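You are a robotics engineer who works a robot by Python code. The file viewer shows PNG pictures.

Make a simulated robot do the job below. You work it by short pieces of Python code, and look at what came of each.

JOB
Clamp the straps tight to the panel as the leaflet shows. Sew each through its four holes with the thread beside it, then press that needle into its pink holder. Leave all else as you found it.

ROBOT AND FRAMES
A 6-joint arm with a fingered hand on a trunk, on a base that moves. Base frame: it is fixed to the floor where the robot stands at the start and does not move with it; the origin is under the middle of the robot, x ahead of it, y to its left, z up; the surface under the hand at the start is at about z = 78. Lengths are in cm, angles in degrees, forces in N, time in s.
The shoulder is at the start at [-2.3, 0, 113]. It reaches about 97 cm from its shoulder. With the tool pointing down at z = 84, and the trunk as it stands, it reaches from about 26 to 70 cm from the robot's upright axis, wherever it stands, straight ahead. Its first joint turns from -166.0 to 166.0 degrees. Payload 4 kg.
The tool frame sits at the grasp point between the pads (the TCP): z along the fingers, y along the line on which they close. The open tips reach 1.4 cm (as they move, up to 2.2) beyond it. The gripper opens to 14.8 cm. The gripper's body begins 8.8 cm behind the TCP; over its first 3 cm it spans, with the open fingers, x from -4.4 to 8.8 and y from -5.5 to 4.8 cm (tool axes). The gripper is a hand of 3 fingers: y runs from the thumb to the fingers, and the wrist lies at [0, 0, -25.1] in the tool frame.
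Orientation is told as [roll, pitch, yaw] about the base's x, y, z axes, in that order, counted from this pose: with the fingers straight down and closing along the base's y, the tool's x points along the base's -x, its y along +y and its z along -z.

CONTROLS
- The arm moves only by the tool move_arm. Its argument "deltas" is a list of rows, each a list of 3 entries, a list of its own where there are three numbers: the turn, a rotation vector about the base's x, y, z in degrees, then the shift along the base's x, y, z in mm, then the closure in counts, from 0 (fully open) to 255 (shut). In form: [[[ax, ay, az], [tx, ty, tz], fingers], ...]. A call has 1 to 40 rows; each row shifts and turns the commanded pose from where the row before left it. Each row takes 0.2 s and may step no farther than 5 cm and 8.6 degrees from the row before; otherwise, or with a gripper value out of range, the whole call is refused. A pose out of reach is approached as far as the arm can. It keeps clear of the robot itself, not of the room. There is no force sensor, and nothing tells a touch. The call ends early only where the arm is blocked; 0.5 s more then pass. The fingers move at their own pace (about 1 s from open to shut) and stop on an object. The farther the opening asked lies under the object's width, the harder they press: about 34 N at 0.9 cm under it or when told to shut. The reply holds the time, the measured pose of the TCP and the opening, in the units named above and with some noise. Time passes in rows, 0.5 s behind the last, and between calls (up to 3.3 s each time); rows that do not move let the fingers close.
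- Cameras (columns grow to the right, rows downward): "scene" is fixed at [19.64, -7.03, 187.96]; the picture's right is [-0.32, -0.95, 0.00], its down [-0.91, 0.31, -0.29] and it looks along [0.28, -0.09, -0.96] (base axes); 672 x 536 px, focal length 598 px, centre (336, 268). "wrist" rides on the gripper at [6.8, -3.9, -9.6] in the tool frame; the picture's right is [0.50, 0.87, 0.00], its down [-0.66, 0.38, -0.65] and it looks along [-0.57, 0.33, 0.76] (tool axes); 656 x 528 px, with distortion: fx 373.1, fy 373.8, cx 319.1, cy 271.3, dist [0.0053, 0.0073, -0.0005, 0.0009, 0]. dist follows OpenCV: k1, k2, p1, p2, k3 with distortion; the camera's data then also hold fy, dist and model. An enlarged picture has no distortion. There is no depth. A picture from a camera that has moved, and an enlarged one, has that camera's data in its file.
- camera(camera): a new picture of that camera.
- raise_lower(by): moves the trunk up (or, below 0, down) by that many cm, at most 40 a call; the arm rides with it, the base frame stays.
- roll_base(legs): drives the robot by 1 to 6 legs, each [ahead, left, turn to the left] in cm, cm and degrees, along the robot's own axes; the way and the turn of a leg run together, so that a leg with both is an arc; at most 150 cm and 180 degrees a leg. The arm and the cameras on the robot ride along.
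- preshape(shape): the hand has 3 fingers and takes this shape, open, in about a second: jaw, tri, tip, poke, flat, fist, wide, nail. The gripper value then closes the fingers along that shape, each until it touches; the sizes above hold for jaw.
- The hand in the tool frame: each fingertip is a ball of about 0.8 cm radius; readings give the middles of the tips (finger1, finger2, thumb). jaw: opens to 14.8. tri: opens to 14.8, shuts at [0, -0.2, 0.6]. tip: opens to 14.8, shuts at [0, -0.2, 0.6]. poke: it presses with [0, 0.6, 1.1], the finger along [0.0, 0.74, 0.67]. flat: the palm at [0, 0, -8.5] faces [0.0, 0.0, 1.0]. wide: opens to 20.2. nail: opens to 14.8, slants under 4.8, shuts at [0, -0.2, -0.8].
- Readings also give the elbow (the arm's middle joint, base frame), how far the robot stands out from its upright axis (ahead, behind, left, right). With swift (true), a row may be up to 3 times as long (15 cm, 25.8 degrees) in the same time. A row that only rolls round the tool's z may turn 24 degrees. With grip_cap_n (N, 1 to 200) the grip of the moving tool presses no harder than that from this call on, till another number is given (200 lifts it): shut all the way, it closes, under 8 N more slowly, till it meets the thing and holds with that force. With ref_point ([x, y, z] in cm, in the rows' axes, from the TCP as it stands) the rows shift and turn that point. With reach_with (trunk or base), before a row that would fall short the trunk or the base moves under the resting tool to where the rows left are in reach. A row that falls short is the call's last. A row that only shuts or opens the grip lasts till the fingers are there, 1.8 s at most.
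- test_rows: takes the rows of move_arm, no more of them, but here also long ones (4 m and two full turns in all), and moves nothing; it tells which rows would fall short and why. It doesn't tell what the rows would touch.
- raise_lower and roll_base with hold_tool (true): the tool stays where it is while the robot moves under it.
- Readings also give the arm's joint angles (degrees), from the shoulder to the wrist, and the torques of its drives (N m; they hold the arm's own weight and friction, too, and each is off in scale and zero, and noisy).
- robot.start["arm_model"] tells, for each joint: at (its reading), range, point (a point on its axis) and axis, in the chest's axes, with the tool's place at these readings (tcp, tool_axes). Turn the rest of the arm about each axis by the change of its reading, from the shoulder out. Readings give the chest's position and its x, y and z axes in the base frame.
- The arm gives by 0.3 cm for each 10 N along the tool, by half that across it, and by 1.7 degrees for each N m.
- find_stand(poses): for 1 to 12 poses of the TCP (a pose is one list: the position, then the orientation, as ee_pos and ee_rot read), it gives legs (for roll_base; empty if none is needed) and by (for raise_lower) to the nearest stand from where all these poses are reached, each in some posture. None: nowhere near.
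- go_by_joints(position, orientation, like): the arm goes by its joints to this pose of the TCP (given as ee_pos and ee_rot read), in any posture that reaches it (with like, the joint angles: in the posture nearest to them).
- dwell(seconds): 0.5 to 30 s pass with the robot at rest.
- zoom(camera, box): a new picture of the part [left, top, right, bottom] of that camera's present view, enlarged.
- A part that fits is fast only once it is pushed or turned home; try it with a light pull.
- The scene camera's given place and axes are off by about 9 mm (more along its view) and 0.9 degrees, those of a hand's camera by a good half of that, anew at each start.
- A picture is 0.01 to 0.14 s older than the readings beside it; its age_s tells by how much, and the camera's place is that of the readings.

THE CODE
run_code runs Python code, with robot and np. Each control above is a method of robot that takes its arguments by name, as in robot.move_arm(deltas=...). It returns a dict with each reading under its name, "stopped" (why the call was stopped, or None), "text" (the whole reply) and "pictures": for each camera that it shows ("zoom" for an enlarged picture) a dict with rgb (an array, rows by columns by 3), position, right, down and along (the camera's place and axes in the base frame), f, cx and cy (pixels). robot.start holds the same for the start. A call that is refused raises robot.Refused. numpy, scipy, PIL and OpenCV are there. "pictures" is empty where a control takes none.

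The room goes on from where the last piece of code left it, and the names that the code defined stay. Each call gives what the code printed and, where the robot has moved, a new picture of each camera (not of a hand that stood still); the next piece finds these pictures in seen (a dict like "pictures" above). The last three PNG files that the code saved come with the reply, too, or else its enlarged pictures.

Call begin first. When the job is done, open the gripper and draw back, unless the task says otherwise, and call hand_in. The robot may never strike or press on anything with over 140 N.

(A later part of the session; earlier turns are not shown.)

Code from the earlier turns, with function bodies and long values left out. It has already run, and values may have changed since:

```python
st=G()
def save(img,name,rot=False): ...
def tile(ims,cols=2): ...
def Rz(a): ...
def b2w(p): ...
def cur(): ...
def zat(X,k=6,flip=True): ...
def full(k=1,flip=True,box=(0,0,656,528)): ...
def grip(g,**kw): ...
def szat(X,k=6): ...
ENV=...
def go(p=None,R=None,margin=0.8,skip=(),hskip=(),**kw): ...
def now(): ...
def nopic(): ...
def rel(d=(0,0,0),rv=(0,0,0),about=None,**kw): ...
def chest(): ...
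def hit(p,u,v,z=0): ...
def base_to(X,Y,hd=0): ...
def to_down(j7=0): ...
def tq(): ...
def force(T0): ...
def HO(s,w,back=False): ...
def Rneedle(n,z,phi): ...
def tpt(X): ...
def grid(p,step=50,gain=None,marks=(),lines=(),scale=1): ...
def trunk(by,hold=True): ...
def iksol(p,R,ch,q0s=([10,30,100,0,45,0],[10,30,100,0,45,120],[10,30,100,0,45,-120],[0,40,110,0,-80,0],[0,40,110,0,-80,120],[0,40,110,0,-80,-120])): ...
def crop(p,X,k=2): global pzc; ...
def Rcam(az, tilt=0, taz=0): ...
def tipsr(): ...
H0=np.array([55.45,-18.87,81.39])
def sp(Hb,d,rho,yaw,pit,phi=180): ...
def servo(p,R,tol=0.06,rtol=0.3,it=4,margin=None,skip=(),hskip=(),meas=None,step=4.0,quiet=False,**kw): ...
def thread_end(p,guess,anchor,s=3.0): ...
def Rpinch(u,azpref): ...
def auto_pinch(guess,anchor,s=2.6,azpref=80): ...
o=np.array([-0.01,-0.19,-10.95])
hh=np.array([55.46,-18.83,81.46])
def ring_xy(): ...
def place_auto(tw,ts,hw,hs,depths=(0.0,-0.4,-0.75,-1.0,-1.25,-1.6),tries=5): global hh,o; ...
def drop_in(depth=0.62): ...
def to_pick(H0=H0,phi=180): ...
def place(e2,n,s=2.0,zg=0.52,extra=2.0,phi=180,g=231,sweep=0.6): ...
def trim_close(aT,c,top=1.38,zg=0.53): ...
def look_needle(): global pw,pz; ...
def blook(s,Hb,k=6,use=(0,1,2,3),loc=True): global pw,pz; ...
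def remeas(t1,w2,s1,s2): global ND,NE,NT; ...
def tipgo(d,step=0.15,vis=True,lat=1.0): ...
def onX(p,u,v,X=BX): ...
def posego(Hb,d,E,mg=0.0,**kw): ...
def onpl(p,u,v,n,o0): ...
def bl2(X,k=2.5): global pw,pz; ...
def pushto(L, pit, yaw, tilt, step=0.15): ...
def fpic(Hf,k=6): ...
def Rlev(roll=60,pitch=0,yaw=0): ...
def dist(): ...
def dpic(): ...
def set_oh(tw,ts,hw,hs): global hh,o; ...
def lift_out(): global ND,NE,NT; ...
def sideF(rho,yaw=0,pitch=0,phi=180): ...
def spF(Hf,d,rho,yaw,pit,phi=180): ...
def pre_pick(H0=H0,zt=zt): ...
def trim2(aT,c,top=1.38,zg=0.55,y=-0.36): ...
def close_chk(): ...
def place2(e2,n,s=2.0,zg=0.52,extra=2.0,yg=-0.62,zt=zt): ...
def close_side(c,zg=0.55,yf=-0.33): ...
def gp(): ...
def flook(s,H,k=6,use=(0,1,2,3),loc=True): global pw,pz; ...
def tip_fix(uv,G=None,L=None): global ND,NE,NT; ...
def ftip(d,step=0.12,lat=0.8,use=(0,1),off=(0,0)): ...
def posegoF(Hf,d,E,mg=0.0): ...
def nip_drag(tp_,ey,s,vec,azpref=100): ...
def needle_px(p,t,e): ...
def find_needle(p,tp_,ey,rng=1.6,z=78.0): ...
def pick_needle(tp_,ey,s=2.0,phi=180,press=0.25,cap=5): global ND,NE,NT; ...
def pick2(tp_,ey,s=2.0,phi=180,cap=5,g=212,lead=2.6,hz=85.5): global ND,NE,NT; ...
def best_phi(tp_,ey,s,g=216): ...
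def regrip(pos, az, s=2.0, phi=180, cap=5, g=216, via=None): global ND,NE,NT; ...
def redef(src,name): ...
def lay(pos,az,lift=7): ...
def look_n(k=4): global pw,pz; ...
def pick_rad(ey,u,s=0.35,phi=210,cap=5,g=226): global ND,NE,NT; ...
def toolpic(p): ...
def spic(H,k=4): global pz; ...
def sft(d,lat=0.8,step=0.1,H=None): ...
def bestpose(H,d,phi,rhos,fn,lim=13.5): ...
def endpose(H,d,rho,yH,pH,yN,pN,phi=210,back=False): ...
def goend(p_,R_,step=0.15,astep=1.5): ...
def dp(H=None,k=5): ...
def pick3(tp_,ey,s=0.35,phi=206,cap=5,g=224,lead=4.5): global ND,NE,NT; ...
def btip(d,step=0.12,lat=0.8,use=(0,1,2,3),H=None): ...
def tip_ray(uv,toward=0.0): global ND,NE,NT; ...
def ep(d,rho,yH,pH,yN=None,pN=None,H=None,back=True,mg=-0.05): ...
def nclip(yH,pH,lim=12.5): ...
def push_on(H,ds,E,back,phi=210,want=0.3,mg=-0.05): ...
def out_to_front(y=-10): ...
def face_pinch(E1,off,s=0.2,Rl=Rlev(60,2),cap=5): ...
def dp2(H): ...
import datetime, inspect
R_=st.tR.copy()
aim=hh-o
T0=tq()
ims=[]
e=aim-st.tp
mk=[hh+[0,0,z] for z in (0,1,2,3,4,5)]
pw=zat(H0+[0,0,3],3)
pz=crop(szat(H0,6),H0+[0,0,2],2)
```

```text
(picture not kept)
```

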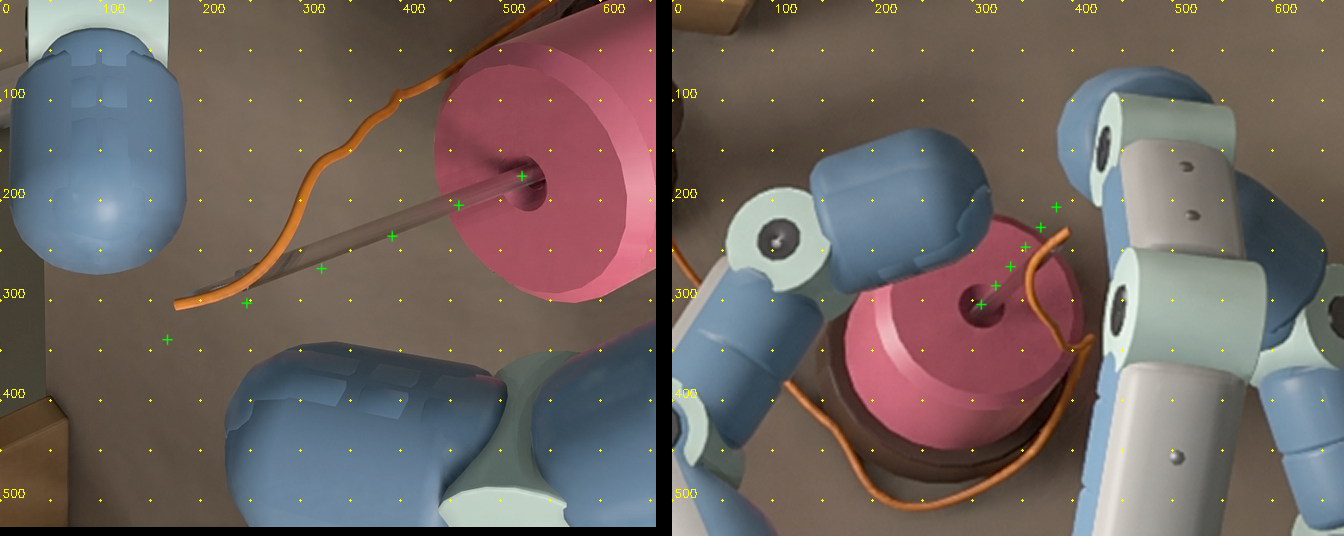

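```python
def topview(H):
    now(); q=zat(H+[0,0,4.1],6); return grid(q,gain=1.4,marks=[H+[0,0,z] for z in (3,3.5,4,4.5,5)])[100:430,110:550]
servo(aim+[0,0,-2.45],R_,tol=0.07,rtol=1,it=2,step=0.2); ims=[topview(hh)]
grip(255,grip_cap_n=5); robot.dwell(seconds=1); grip(255,grip_cap_n=15); now(); print(tipsr())
rel([0,0,-0.05],step=0.05); now(); T0=tq(); z0=cur()[0][2]
for i in range(7):
    e=aim-st.tp; e[:2]*=0.4; e[2]=-0.25; rel(e,step=0.07); now(); F=force(T0); print((st.tp+o-hh).round(2),tipsr(),F.round(0))
    if F[2]>22: break
robot.dwell(seconds=1)
rel([0,0,(z0-cur()[0][2])*0.6],step=0.1); now(); print((st.tp+o-hh).round(2),force(T0).round(0))
grip(205,grip_cap_n=10); robot.dwell(seconds=1); servo(aim+[0,0,-2.45],R_,tol=0.07,rtol=1,it=2,step=0.2); ims.append(topview(hh)); nopic(); save(tile(ims),'a.png')
```

```text
servo 1 at [ 56.   -19.09  86.38] err [ 0.06 -0.01  0.02] [ 0.04 -0.01  0.03] w 2.73
([0.42, 0.62, 0.81], [-0.83, -0.68, -0.79])
[-0.   -0.05 -2.51] ([0.42, 0.57, 0.76], [-0.83, -0.85, -0.92]) [-7.  2. 10.]
[ 0.08  0.04 -2.52] ([0.51, 0.67, 0.76], [-0.81, -0.8, -0.92]) [-7.  3. 14.]
[ 0.    0.08 -2.59] ([0.51, 0.67, 0.76], [-0.81, -0.8, -0.92]) [-13.   2.  22.]
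[ 0.04  0.03 -2.63] ([0.55, 0.61, 0.76], [-0.82, -0.81, -0.92]) [-12.   4.  26.]
[ 0.01  0.06 -2.57] [-7.  3.  9.]
servo 2 at [ 56.23 -19.02  86.39] err [-0.17 -0.08  0.01] [ 0.   -0.04 -0.08] w 2.88
at 8459 s; pictures: scene, wrist, z.png, a.png
```

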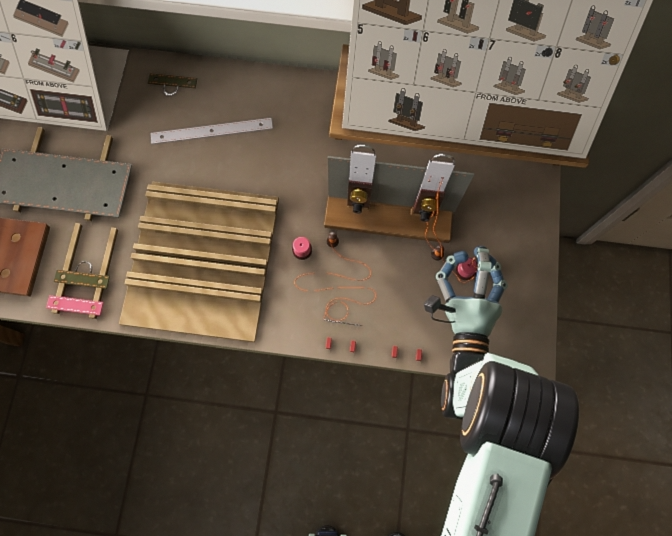

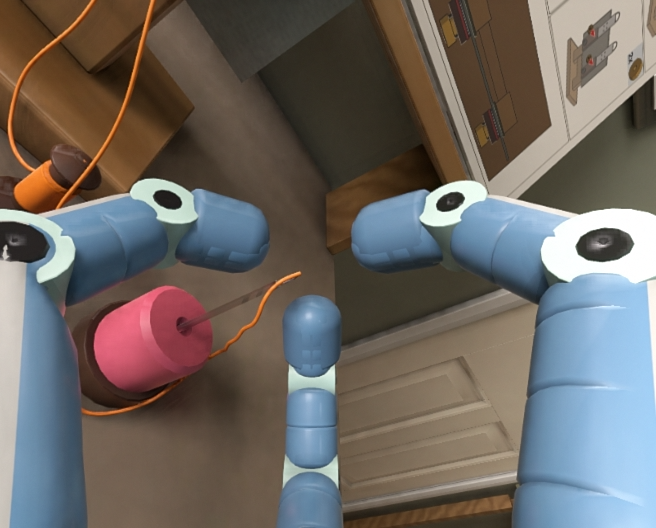

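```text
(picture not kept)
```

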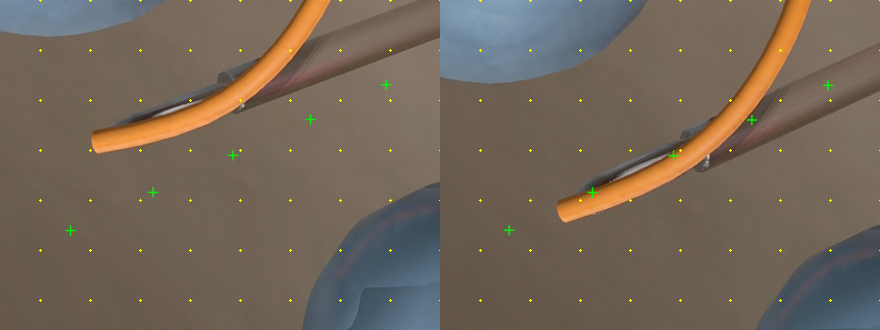

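```python
st.held=None; RNEEDLE=hh.copy()
rel([0,0,1.5],step=0.3); rel([-6,0,1.5],step=0.6); rel([-2,0,8],step=1.5); now(); print(st.tp)
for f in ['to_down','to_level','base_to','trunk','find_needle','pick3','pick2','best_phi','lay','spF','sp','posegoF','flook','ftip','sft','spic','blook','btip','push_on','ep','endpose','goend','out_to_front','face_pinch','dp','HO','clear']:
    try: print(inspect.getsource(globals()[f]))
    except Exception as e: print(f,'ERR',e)
```

```text
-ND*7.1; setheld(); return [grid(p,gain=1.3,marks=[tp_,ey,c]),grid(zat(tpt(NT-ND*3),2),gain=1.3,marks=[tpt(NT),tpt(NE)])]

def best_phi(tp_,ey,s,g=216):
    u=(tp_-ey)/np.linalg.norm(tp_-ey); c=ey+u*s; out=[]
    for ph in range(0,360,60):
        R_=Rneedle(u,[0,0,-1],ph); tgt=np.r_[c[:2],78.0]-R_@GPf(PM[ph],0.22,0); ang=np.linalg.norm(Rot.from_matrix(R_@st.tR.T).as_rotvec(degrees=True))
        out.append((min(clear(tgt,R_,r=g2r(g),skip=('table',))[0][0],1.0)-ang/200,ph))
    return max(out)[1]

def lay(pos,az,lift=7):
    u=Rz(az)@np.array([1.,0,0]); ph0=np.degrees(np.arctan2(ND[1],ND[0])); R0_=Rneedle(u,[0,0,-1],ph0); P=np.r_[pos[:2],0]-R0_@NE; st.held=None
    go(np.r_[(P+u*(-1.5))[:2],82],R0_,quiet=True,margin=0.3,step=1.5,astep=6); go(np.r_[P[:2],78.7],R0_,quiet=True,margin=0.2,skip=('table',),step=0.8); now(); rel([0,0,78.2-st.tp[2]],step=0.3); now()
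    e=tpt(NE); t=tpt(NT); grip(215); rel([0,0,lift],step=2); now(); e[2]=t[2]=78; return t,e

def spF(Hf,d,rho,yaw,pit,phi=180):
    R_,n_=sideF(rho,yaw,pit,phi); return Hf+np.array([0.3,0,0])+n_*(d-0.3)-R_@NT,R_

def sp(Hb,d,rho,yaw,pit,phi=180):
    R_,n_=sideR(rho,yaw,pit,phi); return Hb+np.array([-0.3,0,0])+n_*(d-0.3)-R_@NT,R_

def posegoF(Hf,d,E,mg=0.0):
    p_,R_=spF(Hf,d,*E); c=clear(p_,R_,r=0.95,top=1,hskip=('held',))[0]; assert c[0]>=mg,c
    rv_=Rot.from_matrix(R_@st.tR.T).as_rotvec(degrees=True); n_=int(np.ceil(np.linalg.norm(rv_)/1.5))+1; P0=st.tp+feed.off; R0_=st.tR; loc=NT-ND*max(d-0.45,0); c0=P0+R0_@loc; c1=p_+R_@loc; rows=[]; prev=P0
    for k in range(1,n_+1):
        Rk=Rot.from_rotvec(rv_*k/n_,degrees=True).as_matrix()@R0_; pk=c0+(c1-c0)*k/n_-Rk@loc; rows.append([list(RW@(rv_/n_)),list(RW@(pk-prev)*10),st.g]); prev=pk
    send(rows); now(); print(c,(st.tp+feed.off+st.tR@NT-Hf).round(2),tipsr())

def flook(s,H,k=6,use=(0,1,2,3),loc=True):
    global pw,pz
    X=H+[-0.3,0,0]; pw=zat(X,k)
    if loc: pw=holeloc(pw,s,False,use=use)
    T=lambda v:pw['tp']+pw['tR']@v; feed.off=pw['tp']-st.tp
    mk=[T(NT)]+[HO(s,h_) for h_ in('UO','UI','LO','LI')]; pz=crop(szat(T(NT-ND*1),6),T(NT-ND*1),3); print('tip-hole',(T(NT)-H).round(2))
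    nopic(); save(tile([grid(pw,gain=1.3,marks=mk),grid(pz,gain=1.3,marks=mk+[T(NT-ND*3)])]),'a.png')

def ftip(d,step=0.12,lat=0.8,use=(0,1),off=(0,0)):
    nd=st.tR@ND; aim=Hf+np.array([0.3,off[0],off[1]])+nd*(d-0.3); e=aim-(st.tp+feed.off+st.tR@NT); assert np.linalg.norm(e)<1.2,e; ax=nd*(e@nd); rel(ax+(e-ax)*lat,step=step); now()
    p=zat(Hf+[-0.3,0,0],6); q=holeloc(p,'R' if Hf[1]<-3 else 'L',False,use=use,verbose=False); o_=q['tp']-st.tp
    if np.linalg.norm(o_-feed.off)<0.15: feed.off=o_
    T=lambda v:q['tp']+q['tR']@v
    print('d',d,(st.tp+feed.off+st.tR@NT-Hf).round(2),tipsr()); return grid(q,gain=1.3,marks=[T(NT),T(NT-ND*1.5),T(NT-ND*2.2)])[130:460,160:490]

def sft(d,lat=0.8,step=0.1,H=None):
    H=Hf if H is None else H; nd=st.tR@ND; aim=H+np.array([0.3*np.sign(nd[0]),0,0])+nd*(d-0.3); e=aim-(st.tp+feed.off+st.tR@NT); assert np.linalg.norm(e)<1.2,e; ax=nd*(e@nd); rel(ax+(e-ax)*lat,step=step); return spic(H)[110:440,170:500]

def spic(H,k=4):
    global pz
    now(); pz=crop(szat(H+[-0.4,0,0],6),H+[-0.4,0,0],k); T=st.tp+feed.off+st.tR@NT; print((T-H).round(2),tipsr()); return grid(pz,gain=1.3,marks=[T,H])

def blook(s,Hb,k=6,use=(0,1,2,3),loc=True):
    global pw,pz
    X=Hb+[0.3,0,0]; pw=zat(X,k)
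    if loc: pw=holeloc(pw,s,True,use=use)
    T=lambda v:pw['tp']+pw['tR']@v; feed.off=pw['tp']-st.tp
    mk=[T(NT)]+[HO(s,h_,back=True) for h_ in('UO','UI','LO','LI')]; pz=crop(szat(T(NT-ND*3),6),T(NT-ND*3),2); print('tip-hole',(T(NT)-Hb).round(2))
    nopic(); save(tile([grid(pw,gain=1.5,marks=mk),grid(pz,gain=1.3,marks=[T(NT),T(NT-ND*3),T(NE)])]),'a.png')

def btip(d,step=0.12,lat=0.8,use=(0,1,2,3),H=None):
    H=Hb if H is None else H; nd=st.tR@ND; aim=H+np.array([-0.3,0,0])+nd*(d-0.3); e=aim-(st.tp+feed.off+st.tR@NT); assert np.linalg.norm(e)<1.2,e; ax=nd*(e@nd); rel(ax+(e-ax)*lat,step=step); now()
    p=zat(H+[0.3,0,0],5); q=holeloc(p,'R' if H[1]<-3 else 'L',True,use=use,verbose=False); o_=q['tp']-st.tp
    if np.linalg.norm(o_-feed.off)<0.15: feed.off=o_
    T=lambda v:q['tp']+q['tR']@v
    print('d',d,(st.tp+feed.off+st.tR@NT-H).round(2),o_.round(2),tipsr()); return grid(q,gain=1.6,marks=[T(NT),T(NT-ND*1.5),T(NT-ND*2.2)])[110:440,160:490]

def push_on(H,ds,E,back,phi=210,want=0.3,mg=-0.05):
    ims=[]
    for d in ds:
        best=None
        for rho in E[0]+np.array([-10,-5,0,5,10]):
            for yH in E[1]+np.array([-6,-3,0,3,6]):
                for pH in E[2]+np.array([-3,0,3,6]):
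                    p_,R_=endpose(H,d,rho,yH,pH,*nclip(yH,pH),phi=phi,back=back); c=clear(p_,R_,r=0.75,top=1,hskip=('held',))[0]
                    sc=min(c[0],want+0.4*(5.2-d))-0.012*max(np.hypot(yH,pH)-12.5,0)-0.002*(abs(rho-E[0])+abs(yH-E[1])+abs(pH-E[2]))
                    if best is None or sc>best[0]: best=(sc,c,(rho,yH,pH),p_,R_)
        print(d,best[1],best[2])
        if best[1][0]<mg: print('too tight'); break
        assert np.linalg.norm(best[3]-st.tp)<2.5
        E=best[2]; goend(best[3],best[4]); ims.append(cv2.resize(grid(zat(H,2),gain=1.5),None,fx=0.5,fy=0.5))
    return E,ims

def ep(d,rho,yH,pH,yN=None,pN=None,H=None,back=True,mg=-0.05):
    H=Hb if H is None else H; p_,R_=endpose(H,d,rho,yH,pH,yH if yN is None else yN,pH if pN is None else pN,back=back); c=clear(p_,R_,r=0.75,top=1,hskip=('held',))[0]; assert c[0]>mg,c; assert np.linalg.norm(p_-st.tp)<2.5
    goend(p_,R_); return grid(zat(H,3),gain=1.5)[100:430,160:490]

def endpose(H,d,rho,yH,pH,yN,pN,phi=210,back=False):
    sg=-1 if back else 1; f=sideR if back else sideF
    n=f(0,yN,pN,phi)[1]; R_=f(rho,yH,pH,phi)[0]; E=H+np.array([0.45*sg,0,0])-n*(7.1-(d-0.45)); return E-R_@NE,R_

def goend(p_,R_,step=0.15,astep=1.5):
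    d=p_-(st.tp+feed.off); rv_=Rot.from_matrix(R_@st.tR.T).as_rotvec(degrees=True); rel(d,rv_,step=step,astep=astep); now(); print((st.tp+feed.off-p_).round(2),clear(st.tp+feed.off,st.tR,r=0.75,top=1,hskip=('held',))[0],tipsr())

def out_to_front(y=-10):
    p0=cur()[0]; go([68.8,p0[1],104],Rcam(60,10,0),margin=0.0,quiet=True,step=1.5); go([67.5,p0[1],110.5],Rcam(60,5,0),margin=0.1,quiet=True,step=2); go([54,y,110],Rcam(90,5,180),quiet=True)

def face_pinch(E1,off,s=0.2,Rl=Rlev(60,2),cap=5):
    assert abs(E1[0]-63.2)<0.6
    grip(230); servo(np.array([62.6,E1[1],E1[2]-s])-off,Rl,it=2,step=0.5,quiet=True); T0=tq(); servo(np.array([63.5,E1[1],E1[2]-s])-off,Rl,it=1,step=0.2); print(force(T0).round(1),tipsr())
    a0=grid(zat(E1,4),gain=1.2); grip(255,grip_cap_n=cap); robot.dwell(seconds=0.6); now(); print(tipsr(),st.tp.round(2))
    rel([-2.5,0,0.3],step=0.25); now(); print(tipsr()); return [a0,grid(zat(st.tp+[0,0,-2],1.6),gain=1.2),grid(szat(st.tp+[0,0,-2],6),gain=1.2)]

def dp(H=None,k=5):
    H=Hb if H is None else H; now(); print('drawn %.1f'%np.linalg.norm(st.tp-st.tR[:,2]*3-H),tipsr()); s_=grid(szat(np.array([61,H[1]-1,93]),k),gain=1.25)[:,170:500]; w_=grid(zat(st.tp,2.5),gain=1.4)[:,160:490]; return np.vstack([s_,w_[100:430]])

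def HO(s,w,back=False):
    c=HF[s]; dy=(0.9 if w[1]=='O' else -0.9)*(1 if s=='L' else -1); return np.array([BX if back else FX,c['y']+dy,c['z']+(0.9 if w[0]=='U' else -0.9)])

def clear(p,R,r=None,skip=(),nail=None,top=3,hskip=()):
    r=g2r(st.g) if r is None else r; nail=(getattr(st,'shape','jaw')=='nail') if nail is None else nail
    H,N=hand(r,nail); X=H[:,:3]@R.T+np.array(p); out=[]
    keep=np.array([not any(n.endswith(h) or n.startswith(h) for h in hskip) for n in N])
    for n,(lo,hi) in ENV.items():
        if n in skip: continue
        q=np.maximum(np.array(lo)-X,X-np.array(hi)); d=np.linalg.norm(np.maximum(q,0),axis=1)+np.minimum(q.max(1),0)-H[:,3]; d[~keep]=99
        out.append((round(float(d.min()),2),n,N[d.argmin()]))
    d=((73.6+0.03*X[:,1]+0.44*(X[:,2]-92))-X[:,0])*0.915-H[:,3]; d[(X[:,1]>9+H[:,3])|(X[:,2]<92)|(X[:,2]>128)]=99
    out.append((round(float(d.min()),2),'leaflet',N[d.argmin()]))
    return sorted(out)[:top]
at 8469 s; pictures: scene, wrist
```

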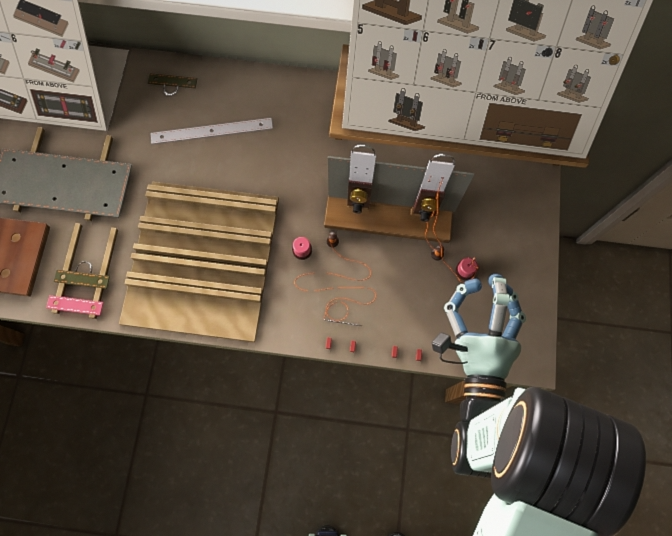

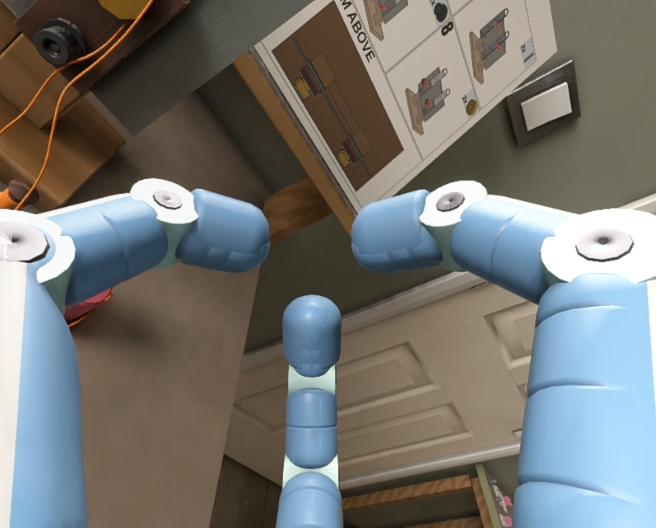

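```python
print({k:(np.round(v[0],1).tolist(),np.round(v[1],1).tolist()) for k,v in ENV.items()})
pz=szat(np.array([47,5,78]),4); p2=szat(np.array([57,-15,84]),5); nopic(); save(tile([grid(pz,gain=1.3),grid(p2,gain=1.3)]),'a.png')
```

```text
    d,rv_=err(tgt+[0,0,0.7],R_); n_=4; rows=[[list(RW@rv_/n_),list(RW@d*10/n_),g] for k in range(n_)]+[[[0,0,0],[0,0,-3.6],g]]*3+[[[0,0,0],[0,0,0],g]]+[[[0,0,0],[0,0,0],255]]
    send(rows,check=False); now(); print(st.tp.round(2),(st.tp-tgt).round(2),tipsr()); tpT=st.tR.T@(tp_+v*lead-st.tp); uT=st.tR.T@u
    robot.dwell(seconds=0.5); rel([0,0,1.6],step=0.5); rel([0,0,4],step=1); now(); print(tipsr())
    ND=Rz(phi)@np.array([1.,0,0]); NT=g_+ND*(tpT@ND)+[0,0,-0.1]; NE=NT-ND*7.1; setheld(); return [grid(p,gain=1.3,marks=[tp_,ey,c]),grid(zat(tpt(NT-ND*3),2),gain=1.3,marks=[tpt(NT),tpt(NE)])]

{'table': ([35.5, -36.0, 0.0], [97.0, 120.0, 78.0]), 'jigbase': ([60.3, -15.4, 78.0], [71.5, 8.7, 79.7]), 'postL': ([64.3, 0.7, 79.0], [66.6, 4.6, 94.6]), 'postR': ([64.3, -11.3, 79.0], [66.6, -7.4, 94.6]), 'riser': ([72.3, -40.0, 89.5], [97.0, 10.0, 92.4]), 'rack': ([37, 18, 78], [65.5, 43.1, 78.8]), 'rails': ([44.2, 18.1, 78.0], [64.6, 43.1, 80.6]), 'holdL': ([53.9, 10.5, 78.0], [57.0, 13.6, 81.4]), 'holdR': ([53.7, -20.6, 78.0], [57.3, -17.0, 81.3]), 'spoolL': ([57.0, 5.5, 78.0], [59.0, 7.5, 81.2]), 'spoolR': ([57.0, -14.2, 78.0], [59.0, -12.2, 81.2]), 'leaf2': ([72, 43, 78], [95, 100, 115]), 'studLU': ([61.0, 2.3, 92.2], [64.3, 2.9, 92.9]), 'studRU': ([61.0, -9.6, 92.2], [64.3, -9.0, 92.8]), 'studLL': ([61.0, 2.3, 87.3], [64.3, 2.9, 87.9]), 'studRL': ([61.0, -9.6, 87.3], [64.3, -9.0, 87.9]), 'GR': ([64.2, -11.5, 85.9], [64.5, -7.0, 100.7]), 'GL': ([64.2, 0.5, 85.9], [64.5, 5.0, 100.7]), 'PJ': ([63.9, -14.9, 85.4], [64.2, 8.3, 101.0]), 'SR':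 ([63.6, -11.2, 85.9], [63.9, -7.3, 106.7]), 'SL': ([63.6, 0.8, 85.9], [63.9, 4.7, 106.7]), 'RR': ([63.2, -11.4, 85.6], [63.6, -7.3, 94.3]), 'RL': ([63.2, 0.6, 85.6], [63.6, 4.7, 94.3]), 'BR': ([62.4, -11.4, 85.6], [63.2, -7.3, 94.3]), 'BL': ([62.4, 0.6, 85.6], [63.2, 4.7, 94.3]), 'capR': ([60.8, -10.4, 86.4], [62.5, -8.2, 88.6]), 'capL': ([60.8, 1.6, 86.4], [62.5, 3.8, 88.6]), 'nutR': ([60.9, -10.8, 91.1], [62.5, -8.0, 93.9]), 'nutL': ([60.9, 1.2, 91.1], [62.5, 4.0, 93.9]), 'legR': ([72.3, -40.0, 78.0], [97, -30, 92]), 'legL': ([72.3, 3.0, 78.0], [97, 10, 92])}
at 8472 s; pictures: z.png, a.png
```

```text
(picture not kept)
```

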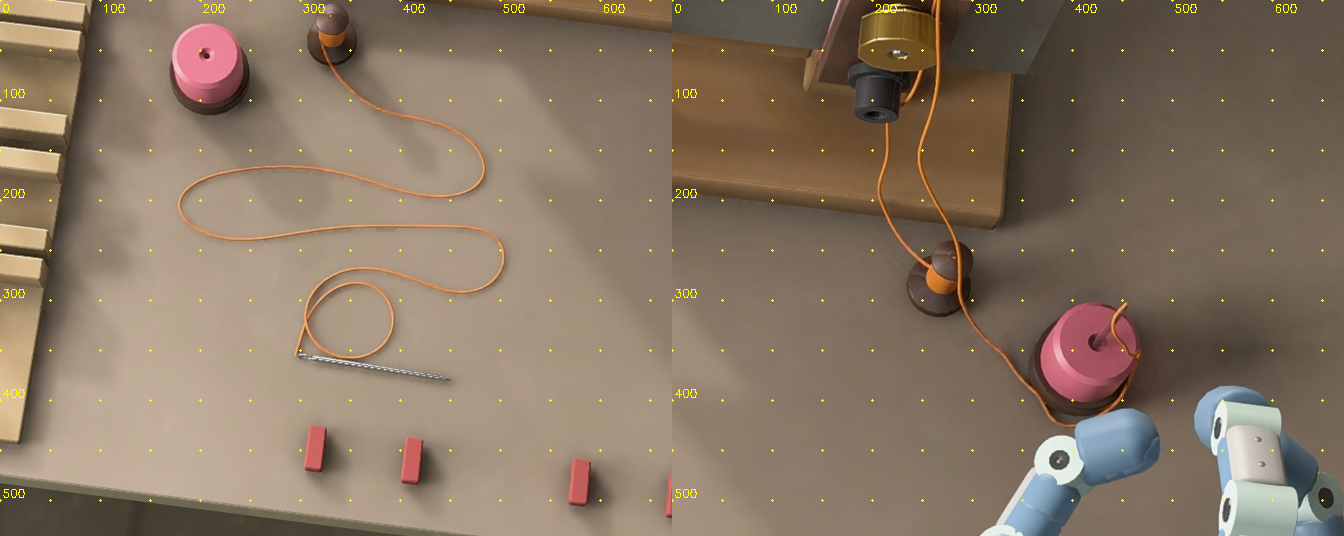

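```python
ENV['needleR']=(np.array([55.0,-19.4,81.0]),np.array([56.0,-18.4,86.6]))
tL=hit(pz,450,380,78.0); eL=hit(pz,297,355,78.0); print(tL,eL)
to_down(0); print(st.tp,st.last['joint angles'],st.last['trunk travel left (down, up)'])
ch=chest(); print(ch)
ND=Rz(206)@np.array([1.,0,0]); NT=ND*7.1+[0,0,-0.2]; NE=NT-ND*7.1
r=robot.dwell(seconds=0.5); b0=b2w(r['robot x, y, heading'][:2]+[0]); print(b0,r['robot x, y, heading'])
def ikb(p,R,X,Y):
    return [s for s in iksol(np.array(p)-(np.array([X,Y,0])-b0),R,ch) if s[0][4]>0 or True]
Hf=HO('L','LO'); Hb=HO('L','LI',back=True)
for Y in (-9.8,-3,2):
    print('base Y',Y)
    for nm,(p_,R_),X in (('F20',spF(Hf,0,20,0,0,210),7),('F0',spF(Hf,0,0,0,0,210),7),('B20',sp(Hb,0,20,0,-4,210),14.5),('pick',([42,5,78],Rneedle([0,-1,0],[0,0,-1],206)),7)):
        print(nm,sorted(ikb(p_,R_,X,Y),key=lambda s:-s[1])[:2])
```

```text
[42.449 -0.876 78.   ] [42.692  6.236 78.   ]
t 8478.7 W [ 49.6   -7.53 108.68] [ 86.6  62.3 -91. ] w 2.88 J [-1, 32, 134, 1, -80, 62]
t 8481.6 W [ 37.86  -8.3  109.16] [  17.7   10.7 -117.2] w 2.88 J [0, 5, 119, 1, 30, 30]
t 8483.7 W [ 31.29  -8.63 105.57] [  2.4   0.1 -87.7] w 2.88 J [0, 8, 119, 0, 45, 0]
[ 31.194  -8.536 105.534] [0.1, 8.0, 0.0, 119.1, 0.0, 45.1, -0.2] [-30.2, 1.4]
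(array([-13.249, -10.24 , 115.87 ]), array([[ 0.995, -0.037,  0.095],
       [ 0.037,  0.999,  0.004],
       [-0.095,  0.   ,  0.996]]))
[-9.25 -9.8   0.  ] [-12.6, -4.78, -23.6]
base Y -9.8
F20 [([-4.0, 30.0, 102.0, 29.0, 44.0, -131.0], 41), ([-4.0, 30.0, 102.0, -151.0, -44.0, 49.0], 13)]
F0 [([-13.0, 30.0, 98.0, -2.0, 46.0, -99.0], 49), ([-13.0, 30.0, 98.0, 178.0, -46.0, 81.0], -14)]
B20 [([-1.0, 36.0, 89.0, 27.0, 48.0, 49.0], 58), ([-1.0, 36.0, 89.0, -153.0, -48.0, -131.0], 11)]
pick [([-20.0, 45.0, 123.0, -15.0, 7.0, 11.0], 24), ([-20.0, 45.0, 123.0, 165.0, -7.0, -169.0], -1)]
base Y -3
F20 [([4.0, 30.0, 103.0, 29.0, 46.0, -139.0], 33), ([4.0, 30.0, 103.0, -151.0, -46.0, 41.0], 13)]
F0 [([-6.0, 29.0, 102.0, -1.0, 44.0, -108.0], 45), ([-6.0, 29.0, 102.0, 179.0, -44.0, 72.0], -15)]
B20 [([6.0, 36.0, 89.0, 27.0, 50.0, 42.0], 58), ([6.0, 36.0, 89.0, -153.0, -50.0, -138.0], 11)]
pick [([-11.0, 44.0, 127.0, -14.0, 4.0, 1.0], 20), ([-11.0, 44.0, 127.0, 166.0, -4.0, -179.0], -7)]
base Y 2
F20 [([10.0, 30.0, 102.0, 28.0, 49.0, -143.0], 29), ([10.0, 30.0, 102.0, -152.0, -49.0, 37.0], 12)]
F0 [([-0.0, 28.0, 103.0, -0.0, 44.0, -114.0], 44), ([-0.0, 28.0, 103.0, 180.0, -44.0, 66.0], -16)]
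B20 [([11.0, 37.0, 87.0, 27.0, 53.0, 38.0], 60), ([11.0, 37.0, 87.0, -153.0, -53.0, -142.0], 11)]
pick [([-3.0, 43.0, 128.0, -6.0, 3.0, -15.0], 19)]
at 8485 s; pictures: scene, wrist
```

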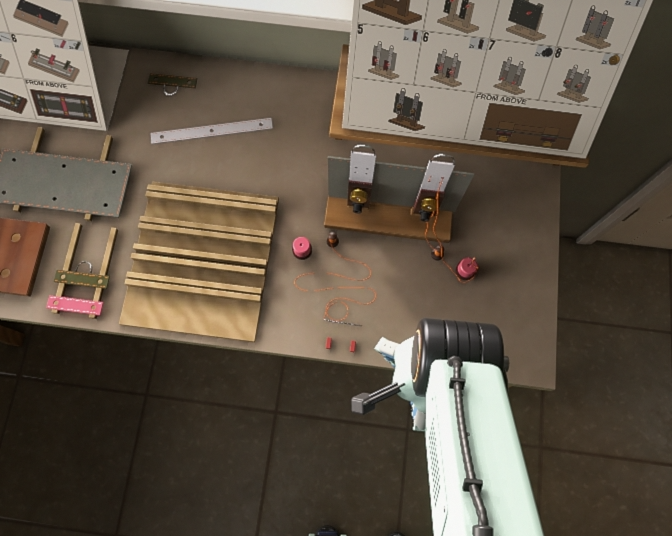

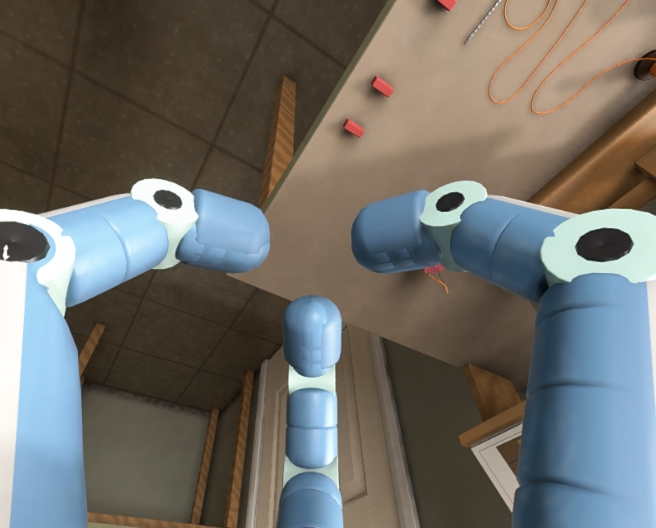

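```python
go([40,-6,103],Rcam(120),quiet=True)
trunk(-5); ch=chest()
for X in (0,3,7):
    for nm,(p_,R_) in (('F20',spF(Hf,0,20,0,0,210)),('Fend',spF(Hf,4.5,20,0,0,210)),('pick',([42,5,78],Rneedle([0,-1,0],[0,0,-1],206)))):
        print(X,nm,sorted(ikb(p_,R_,X,-9.8),key=lambda s:-s[1])[:1])
base_to(2,-9.8); now(); print(st.tp,st.last['joint angles'])
go([43,1,87],Rcam(150),quiet=True); now(); print(st.last['joint angles']); p=full(); tL,eL=find_needle(p,tL,eL); print(best_phi(tL,eL,4.8)); nopic(); save(grid(p,gain=1.3,marks=[tL,eL]),'a.png')
```

```text
trunk None [-25.2, 6.4] [ 40.11  -5.75 103.1 ] [-2.9, 18.2, 0.0, 93.0, -0.8, 60.1, 5.4]
0 F20 [([-3.0, 33.0, 79.0, 23.0, 59.0, -123.0], 49)]
0 Fend [([-3.0, 41.0, 65.0, 22.0, 65.0, -120.0], 50)]
0 pick [([-16.0, 38.0, 110.0, -6.0, 24.0, -2.0], 37)]
3 F20 [([-3.0, 29.0, 87.0, 24.0, 56.0, -124.0], 48)]
3 Fend [([-3.0, 36.0, 75.0, 22.0, 61.0, -122.0], 50)]
3 pick [([-18.0, 36.0, 115.0, -8.0, 20.0, 1.0], 32)]
7 F20 [([-4.0, 24.0, 97.0, 25.0, 51.0, -126.0], 46)]
7 Fend [([-3.0, 30.0, 86.0, 24.0, 56.0, -124.0], 48)]
7 pick [([-20.0, 34.0, 123.0, -11.0, 15.0, 6.0], 24)]
base [  2.11 -10.27   0.  ] 1.9800000000000004 None
[ 51.277  -5.999 103.064] [-2.8, 18.1, 0.0, 93.1, -0.8, 60.1, 5.3]
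[-12.3, 24.5, 0.0, 115.4, -3.4, 31.6, -12.9]
needle tip [42.39 -0.93 78.  ] eye [42.63  6.17 78.  ] score 29.0
240
at 8499 s; pictures: scene, wrist, z.png, a.png
```

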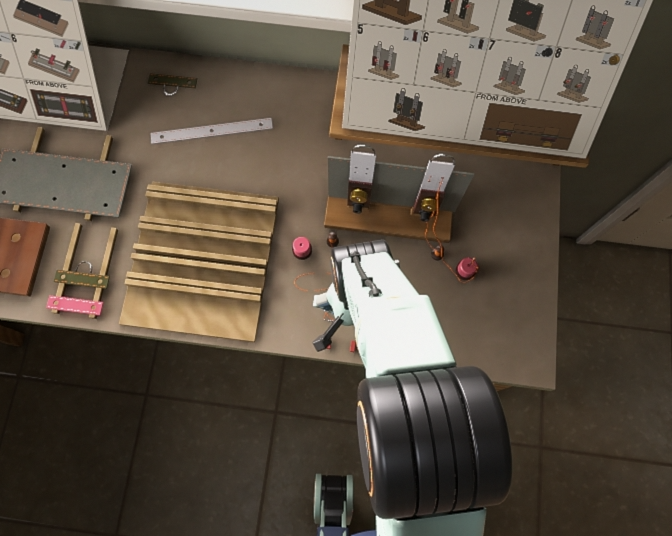

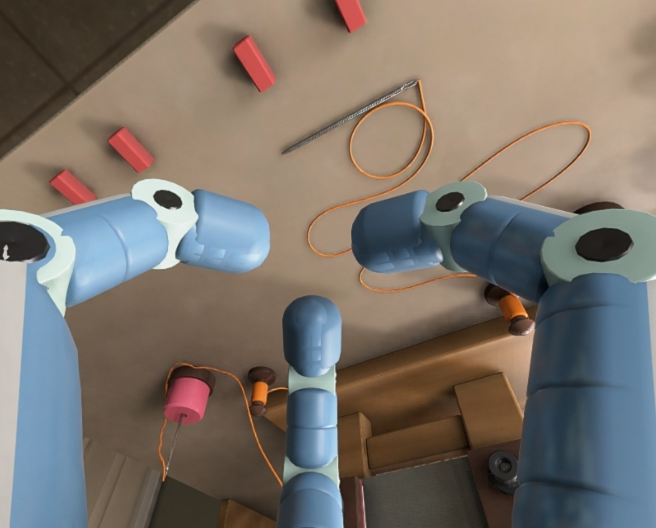

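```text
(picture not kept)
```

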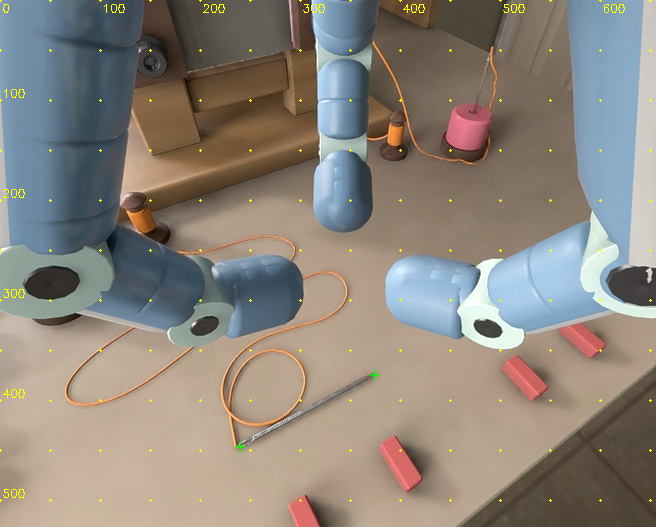

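```python
ims=pick2(tL,eL,s=5.0,phi=240,g=216)
rel([1,-3,12],step=1.5); now(); ims.append(grid(full(),gain=1.3)); ims.append(grid(szat(np.array([47,3,80]),4),gain=1.3)); nopic(); save(tile(ims),'a.png')
```

```text
needle tip [42.39 -0.89 78.  ] eye [42.63  6.21 78.  ] score 28.9
needle tip [42.37 -0.9  78.  ] eye [42.61  6.19 78.  ] score 29.3
v [-0.008  0.     0.   ]
(9.38, 'spoolL', 'f21')
[42.2   1.33 77.97] [ 0.    0.13 -0.03] ([0.81, 0.79, 0.91], [-0.84, -0.76, -0.73])
([0.79, 0.82, 0.83], [-0.92, -0.88, -0.88])
at 8517 s; pictures: scene, wrist, z.png, a.png
```

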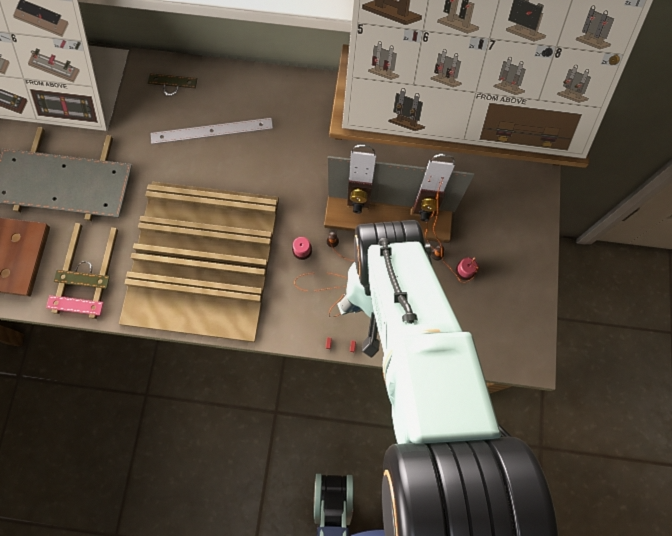

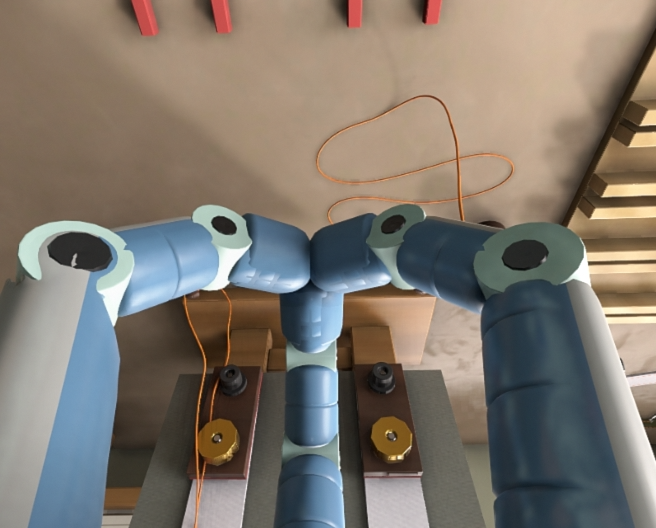

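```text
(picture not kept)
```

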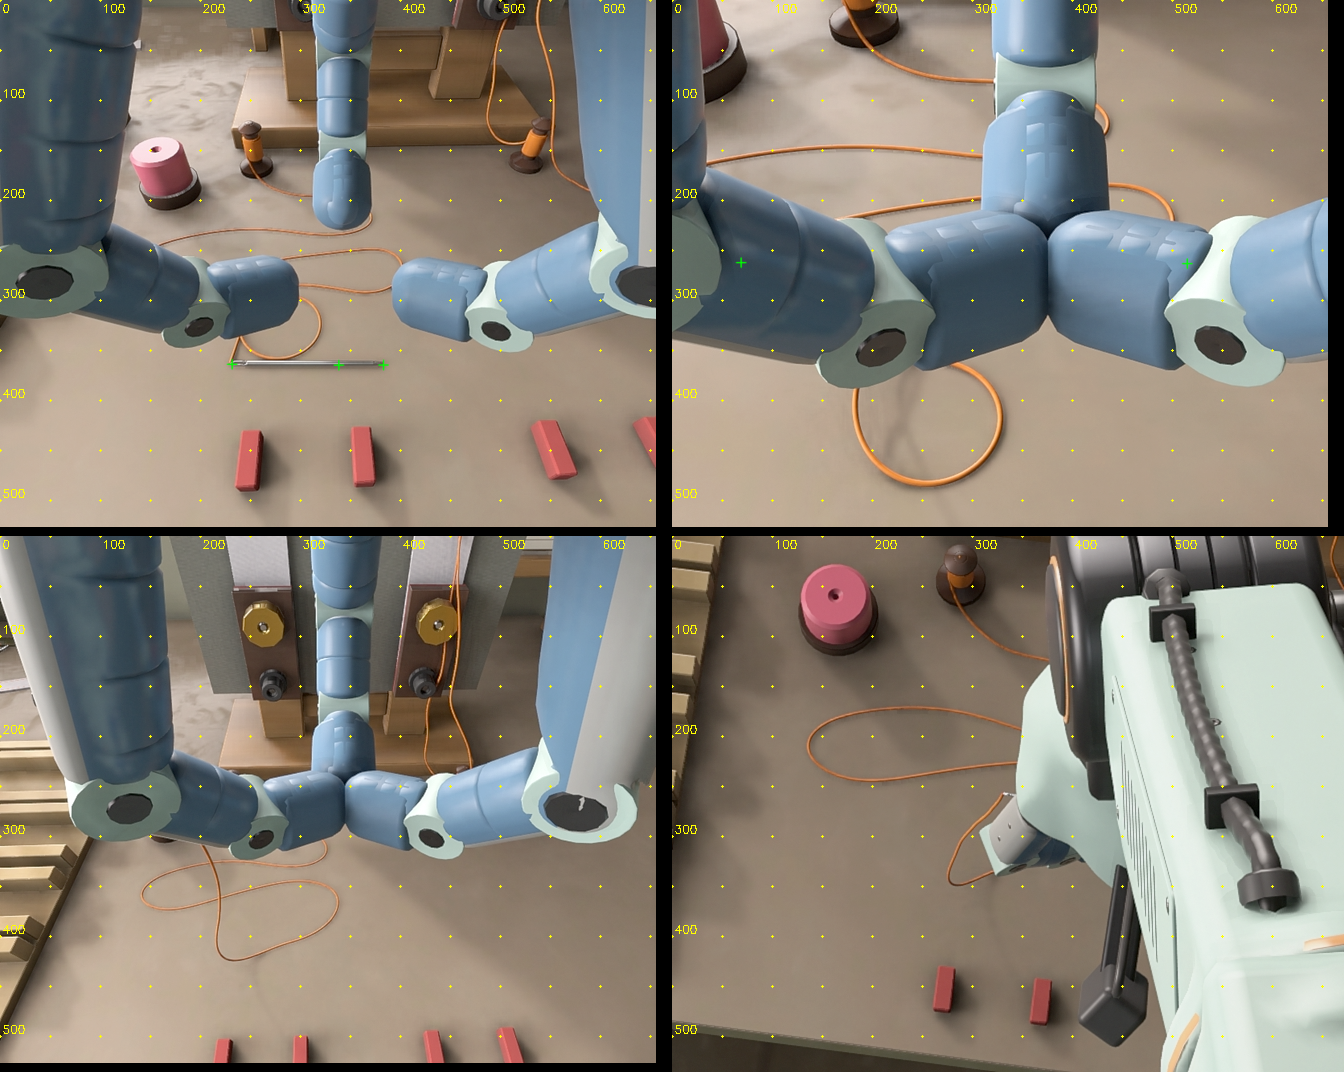

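```python
rel([1,-8,-3],step=1.5); rel([0,-5,-7],step=1.2)
tL,eL=lay([45.2,-12.0],-92); print(tL,eL)
grip(200); go([47,-14,87],Rcam(150),quiet=True); now(); p=full(); tL,eL=find_needle(p,tL,eL); nopic(); save(grid(p,gain=1.3,marks=[tL,eL]),'a.png')
```

```text
[ 44.876 -19.265  78.   ] [ 45.117 -12.17   78.   ]
needle tip [ 44.9  -19.56  78.  ] eye [ 44.89 -12.46  78.  ] score 26.8
at 8531 s; pictures: scene, wrist, z.png, a.png
```

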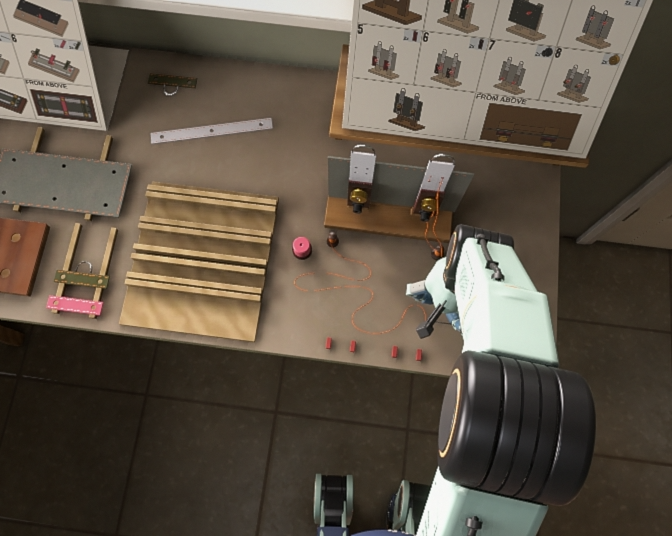

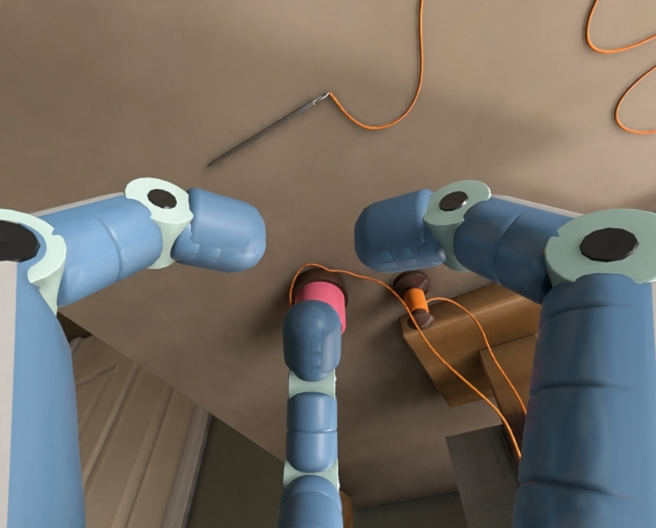

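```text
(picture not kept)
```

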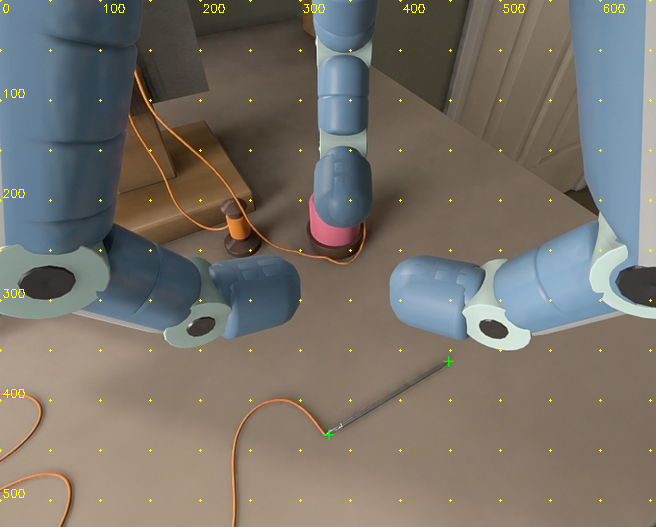

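```python
ims=pick3(tL,eL,s=0.5); nopic(); save(tile(ims),'a.png')
```

```text
needle tip [ 44.92 -19.54  78.  ] eye [ 44.91 -12.44  78.  ] score 27.0
needle tip [ 44.94 -19.56  78.  ] eye [ 44.93 -12.46  78.  ] score 26.6
v [0.008 0.    0.   ]
(3.55, 'holdR', 'f21')
[-0.12 -0.06  0.2 ]
([0.76, 0.93, 0.49], [-0.71, -0.75, -0.77])
at 8547 s; pictures: scene, wrist, z.png, a.png
```

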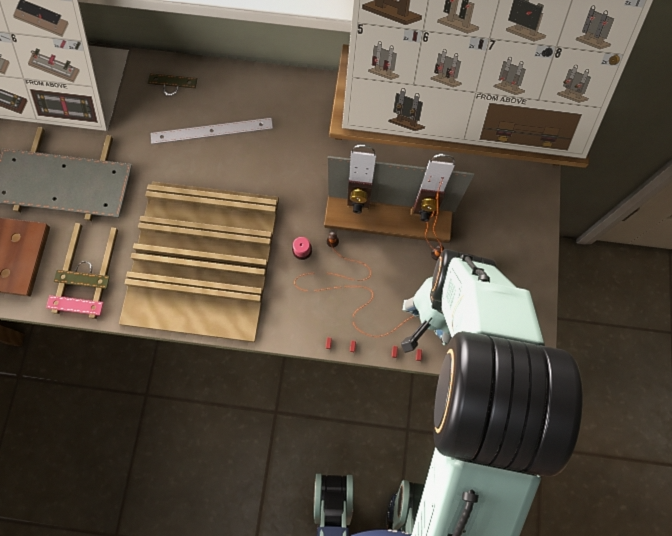

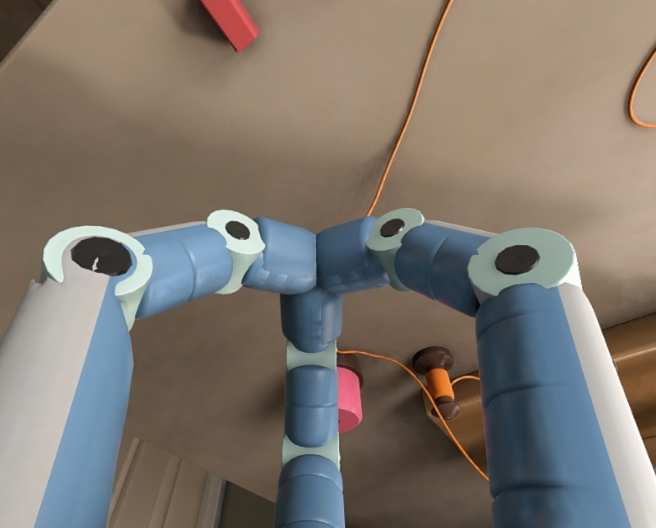

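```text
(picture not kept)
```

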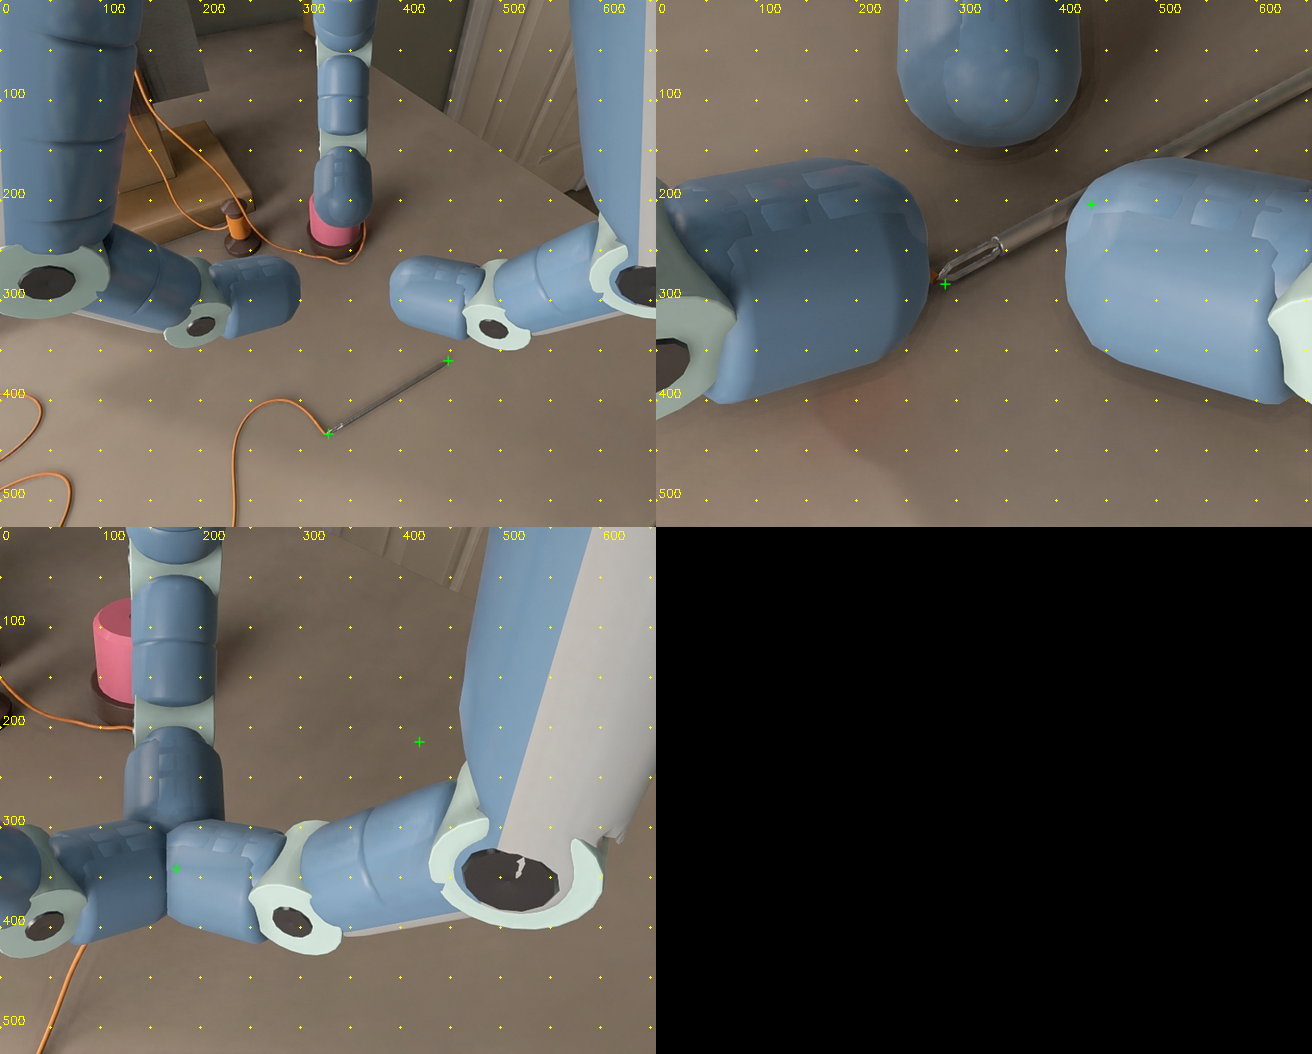

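```python
rel([0,2,5],step=0.8); now(); a0=grid(full(),gain=1.3)
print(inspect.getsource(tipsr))
go([47,-6,92],Rneedle([0,-1,0],[0.75,0,-0.66],206),quiet=True,step=1.5,astep=5); now(); print(st.last['joint angles'])
pz=szat(st.tp,5); nopic(); save(tile([a0,grid(pz,gain=1.3,marks=[tpt(NT),tpt(NE)])]),'a.png')
```

```text
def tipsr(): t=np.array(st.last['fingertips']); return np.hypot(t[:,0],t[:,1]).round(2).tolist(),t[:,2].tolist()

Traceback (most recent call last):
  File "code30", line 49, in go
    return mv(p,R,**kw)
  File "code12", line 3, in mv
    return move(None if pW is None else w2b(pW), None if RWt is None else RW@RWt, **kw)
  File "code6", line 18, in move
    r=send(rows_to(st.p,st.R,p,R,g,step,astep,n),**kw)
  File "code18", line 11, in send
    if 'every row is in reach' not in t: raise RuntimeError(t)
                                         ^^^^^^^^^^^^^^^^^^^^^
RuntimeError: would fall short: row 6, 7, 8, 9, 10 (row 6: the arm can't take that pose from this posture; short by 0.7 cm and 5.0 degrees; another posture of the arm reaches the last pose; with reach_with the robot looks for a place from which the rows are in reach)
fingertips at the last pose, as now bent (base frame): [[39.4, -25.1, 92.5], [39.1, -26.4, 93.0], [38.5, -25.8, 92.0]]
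at 8549 s; pictures: scene, wrist, 11999_zoom.png
```

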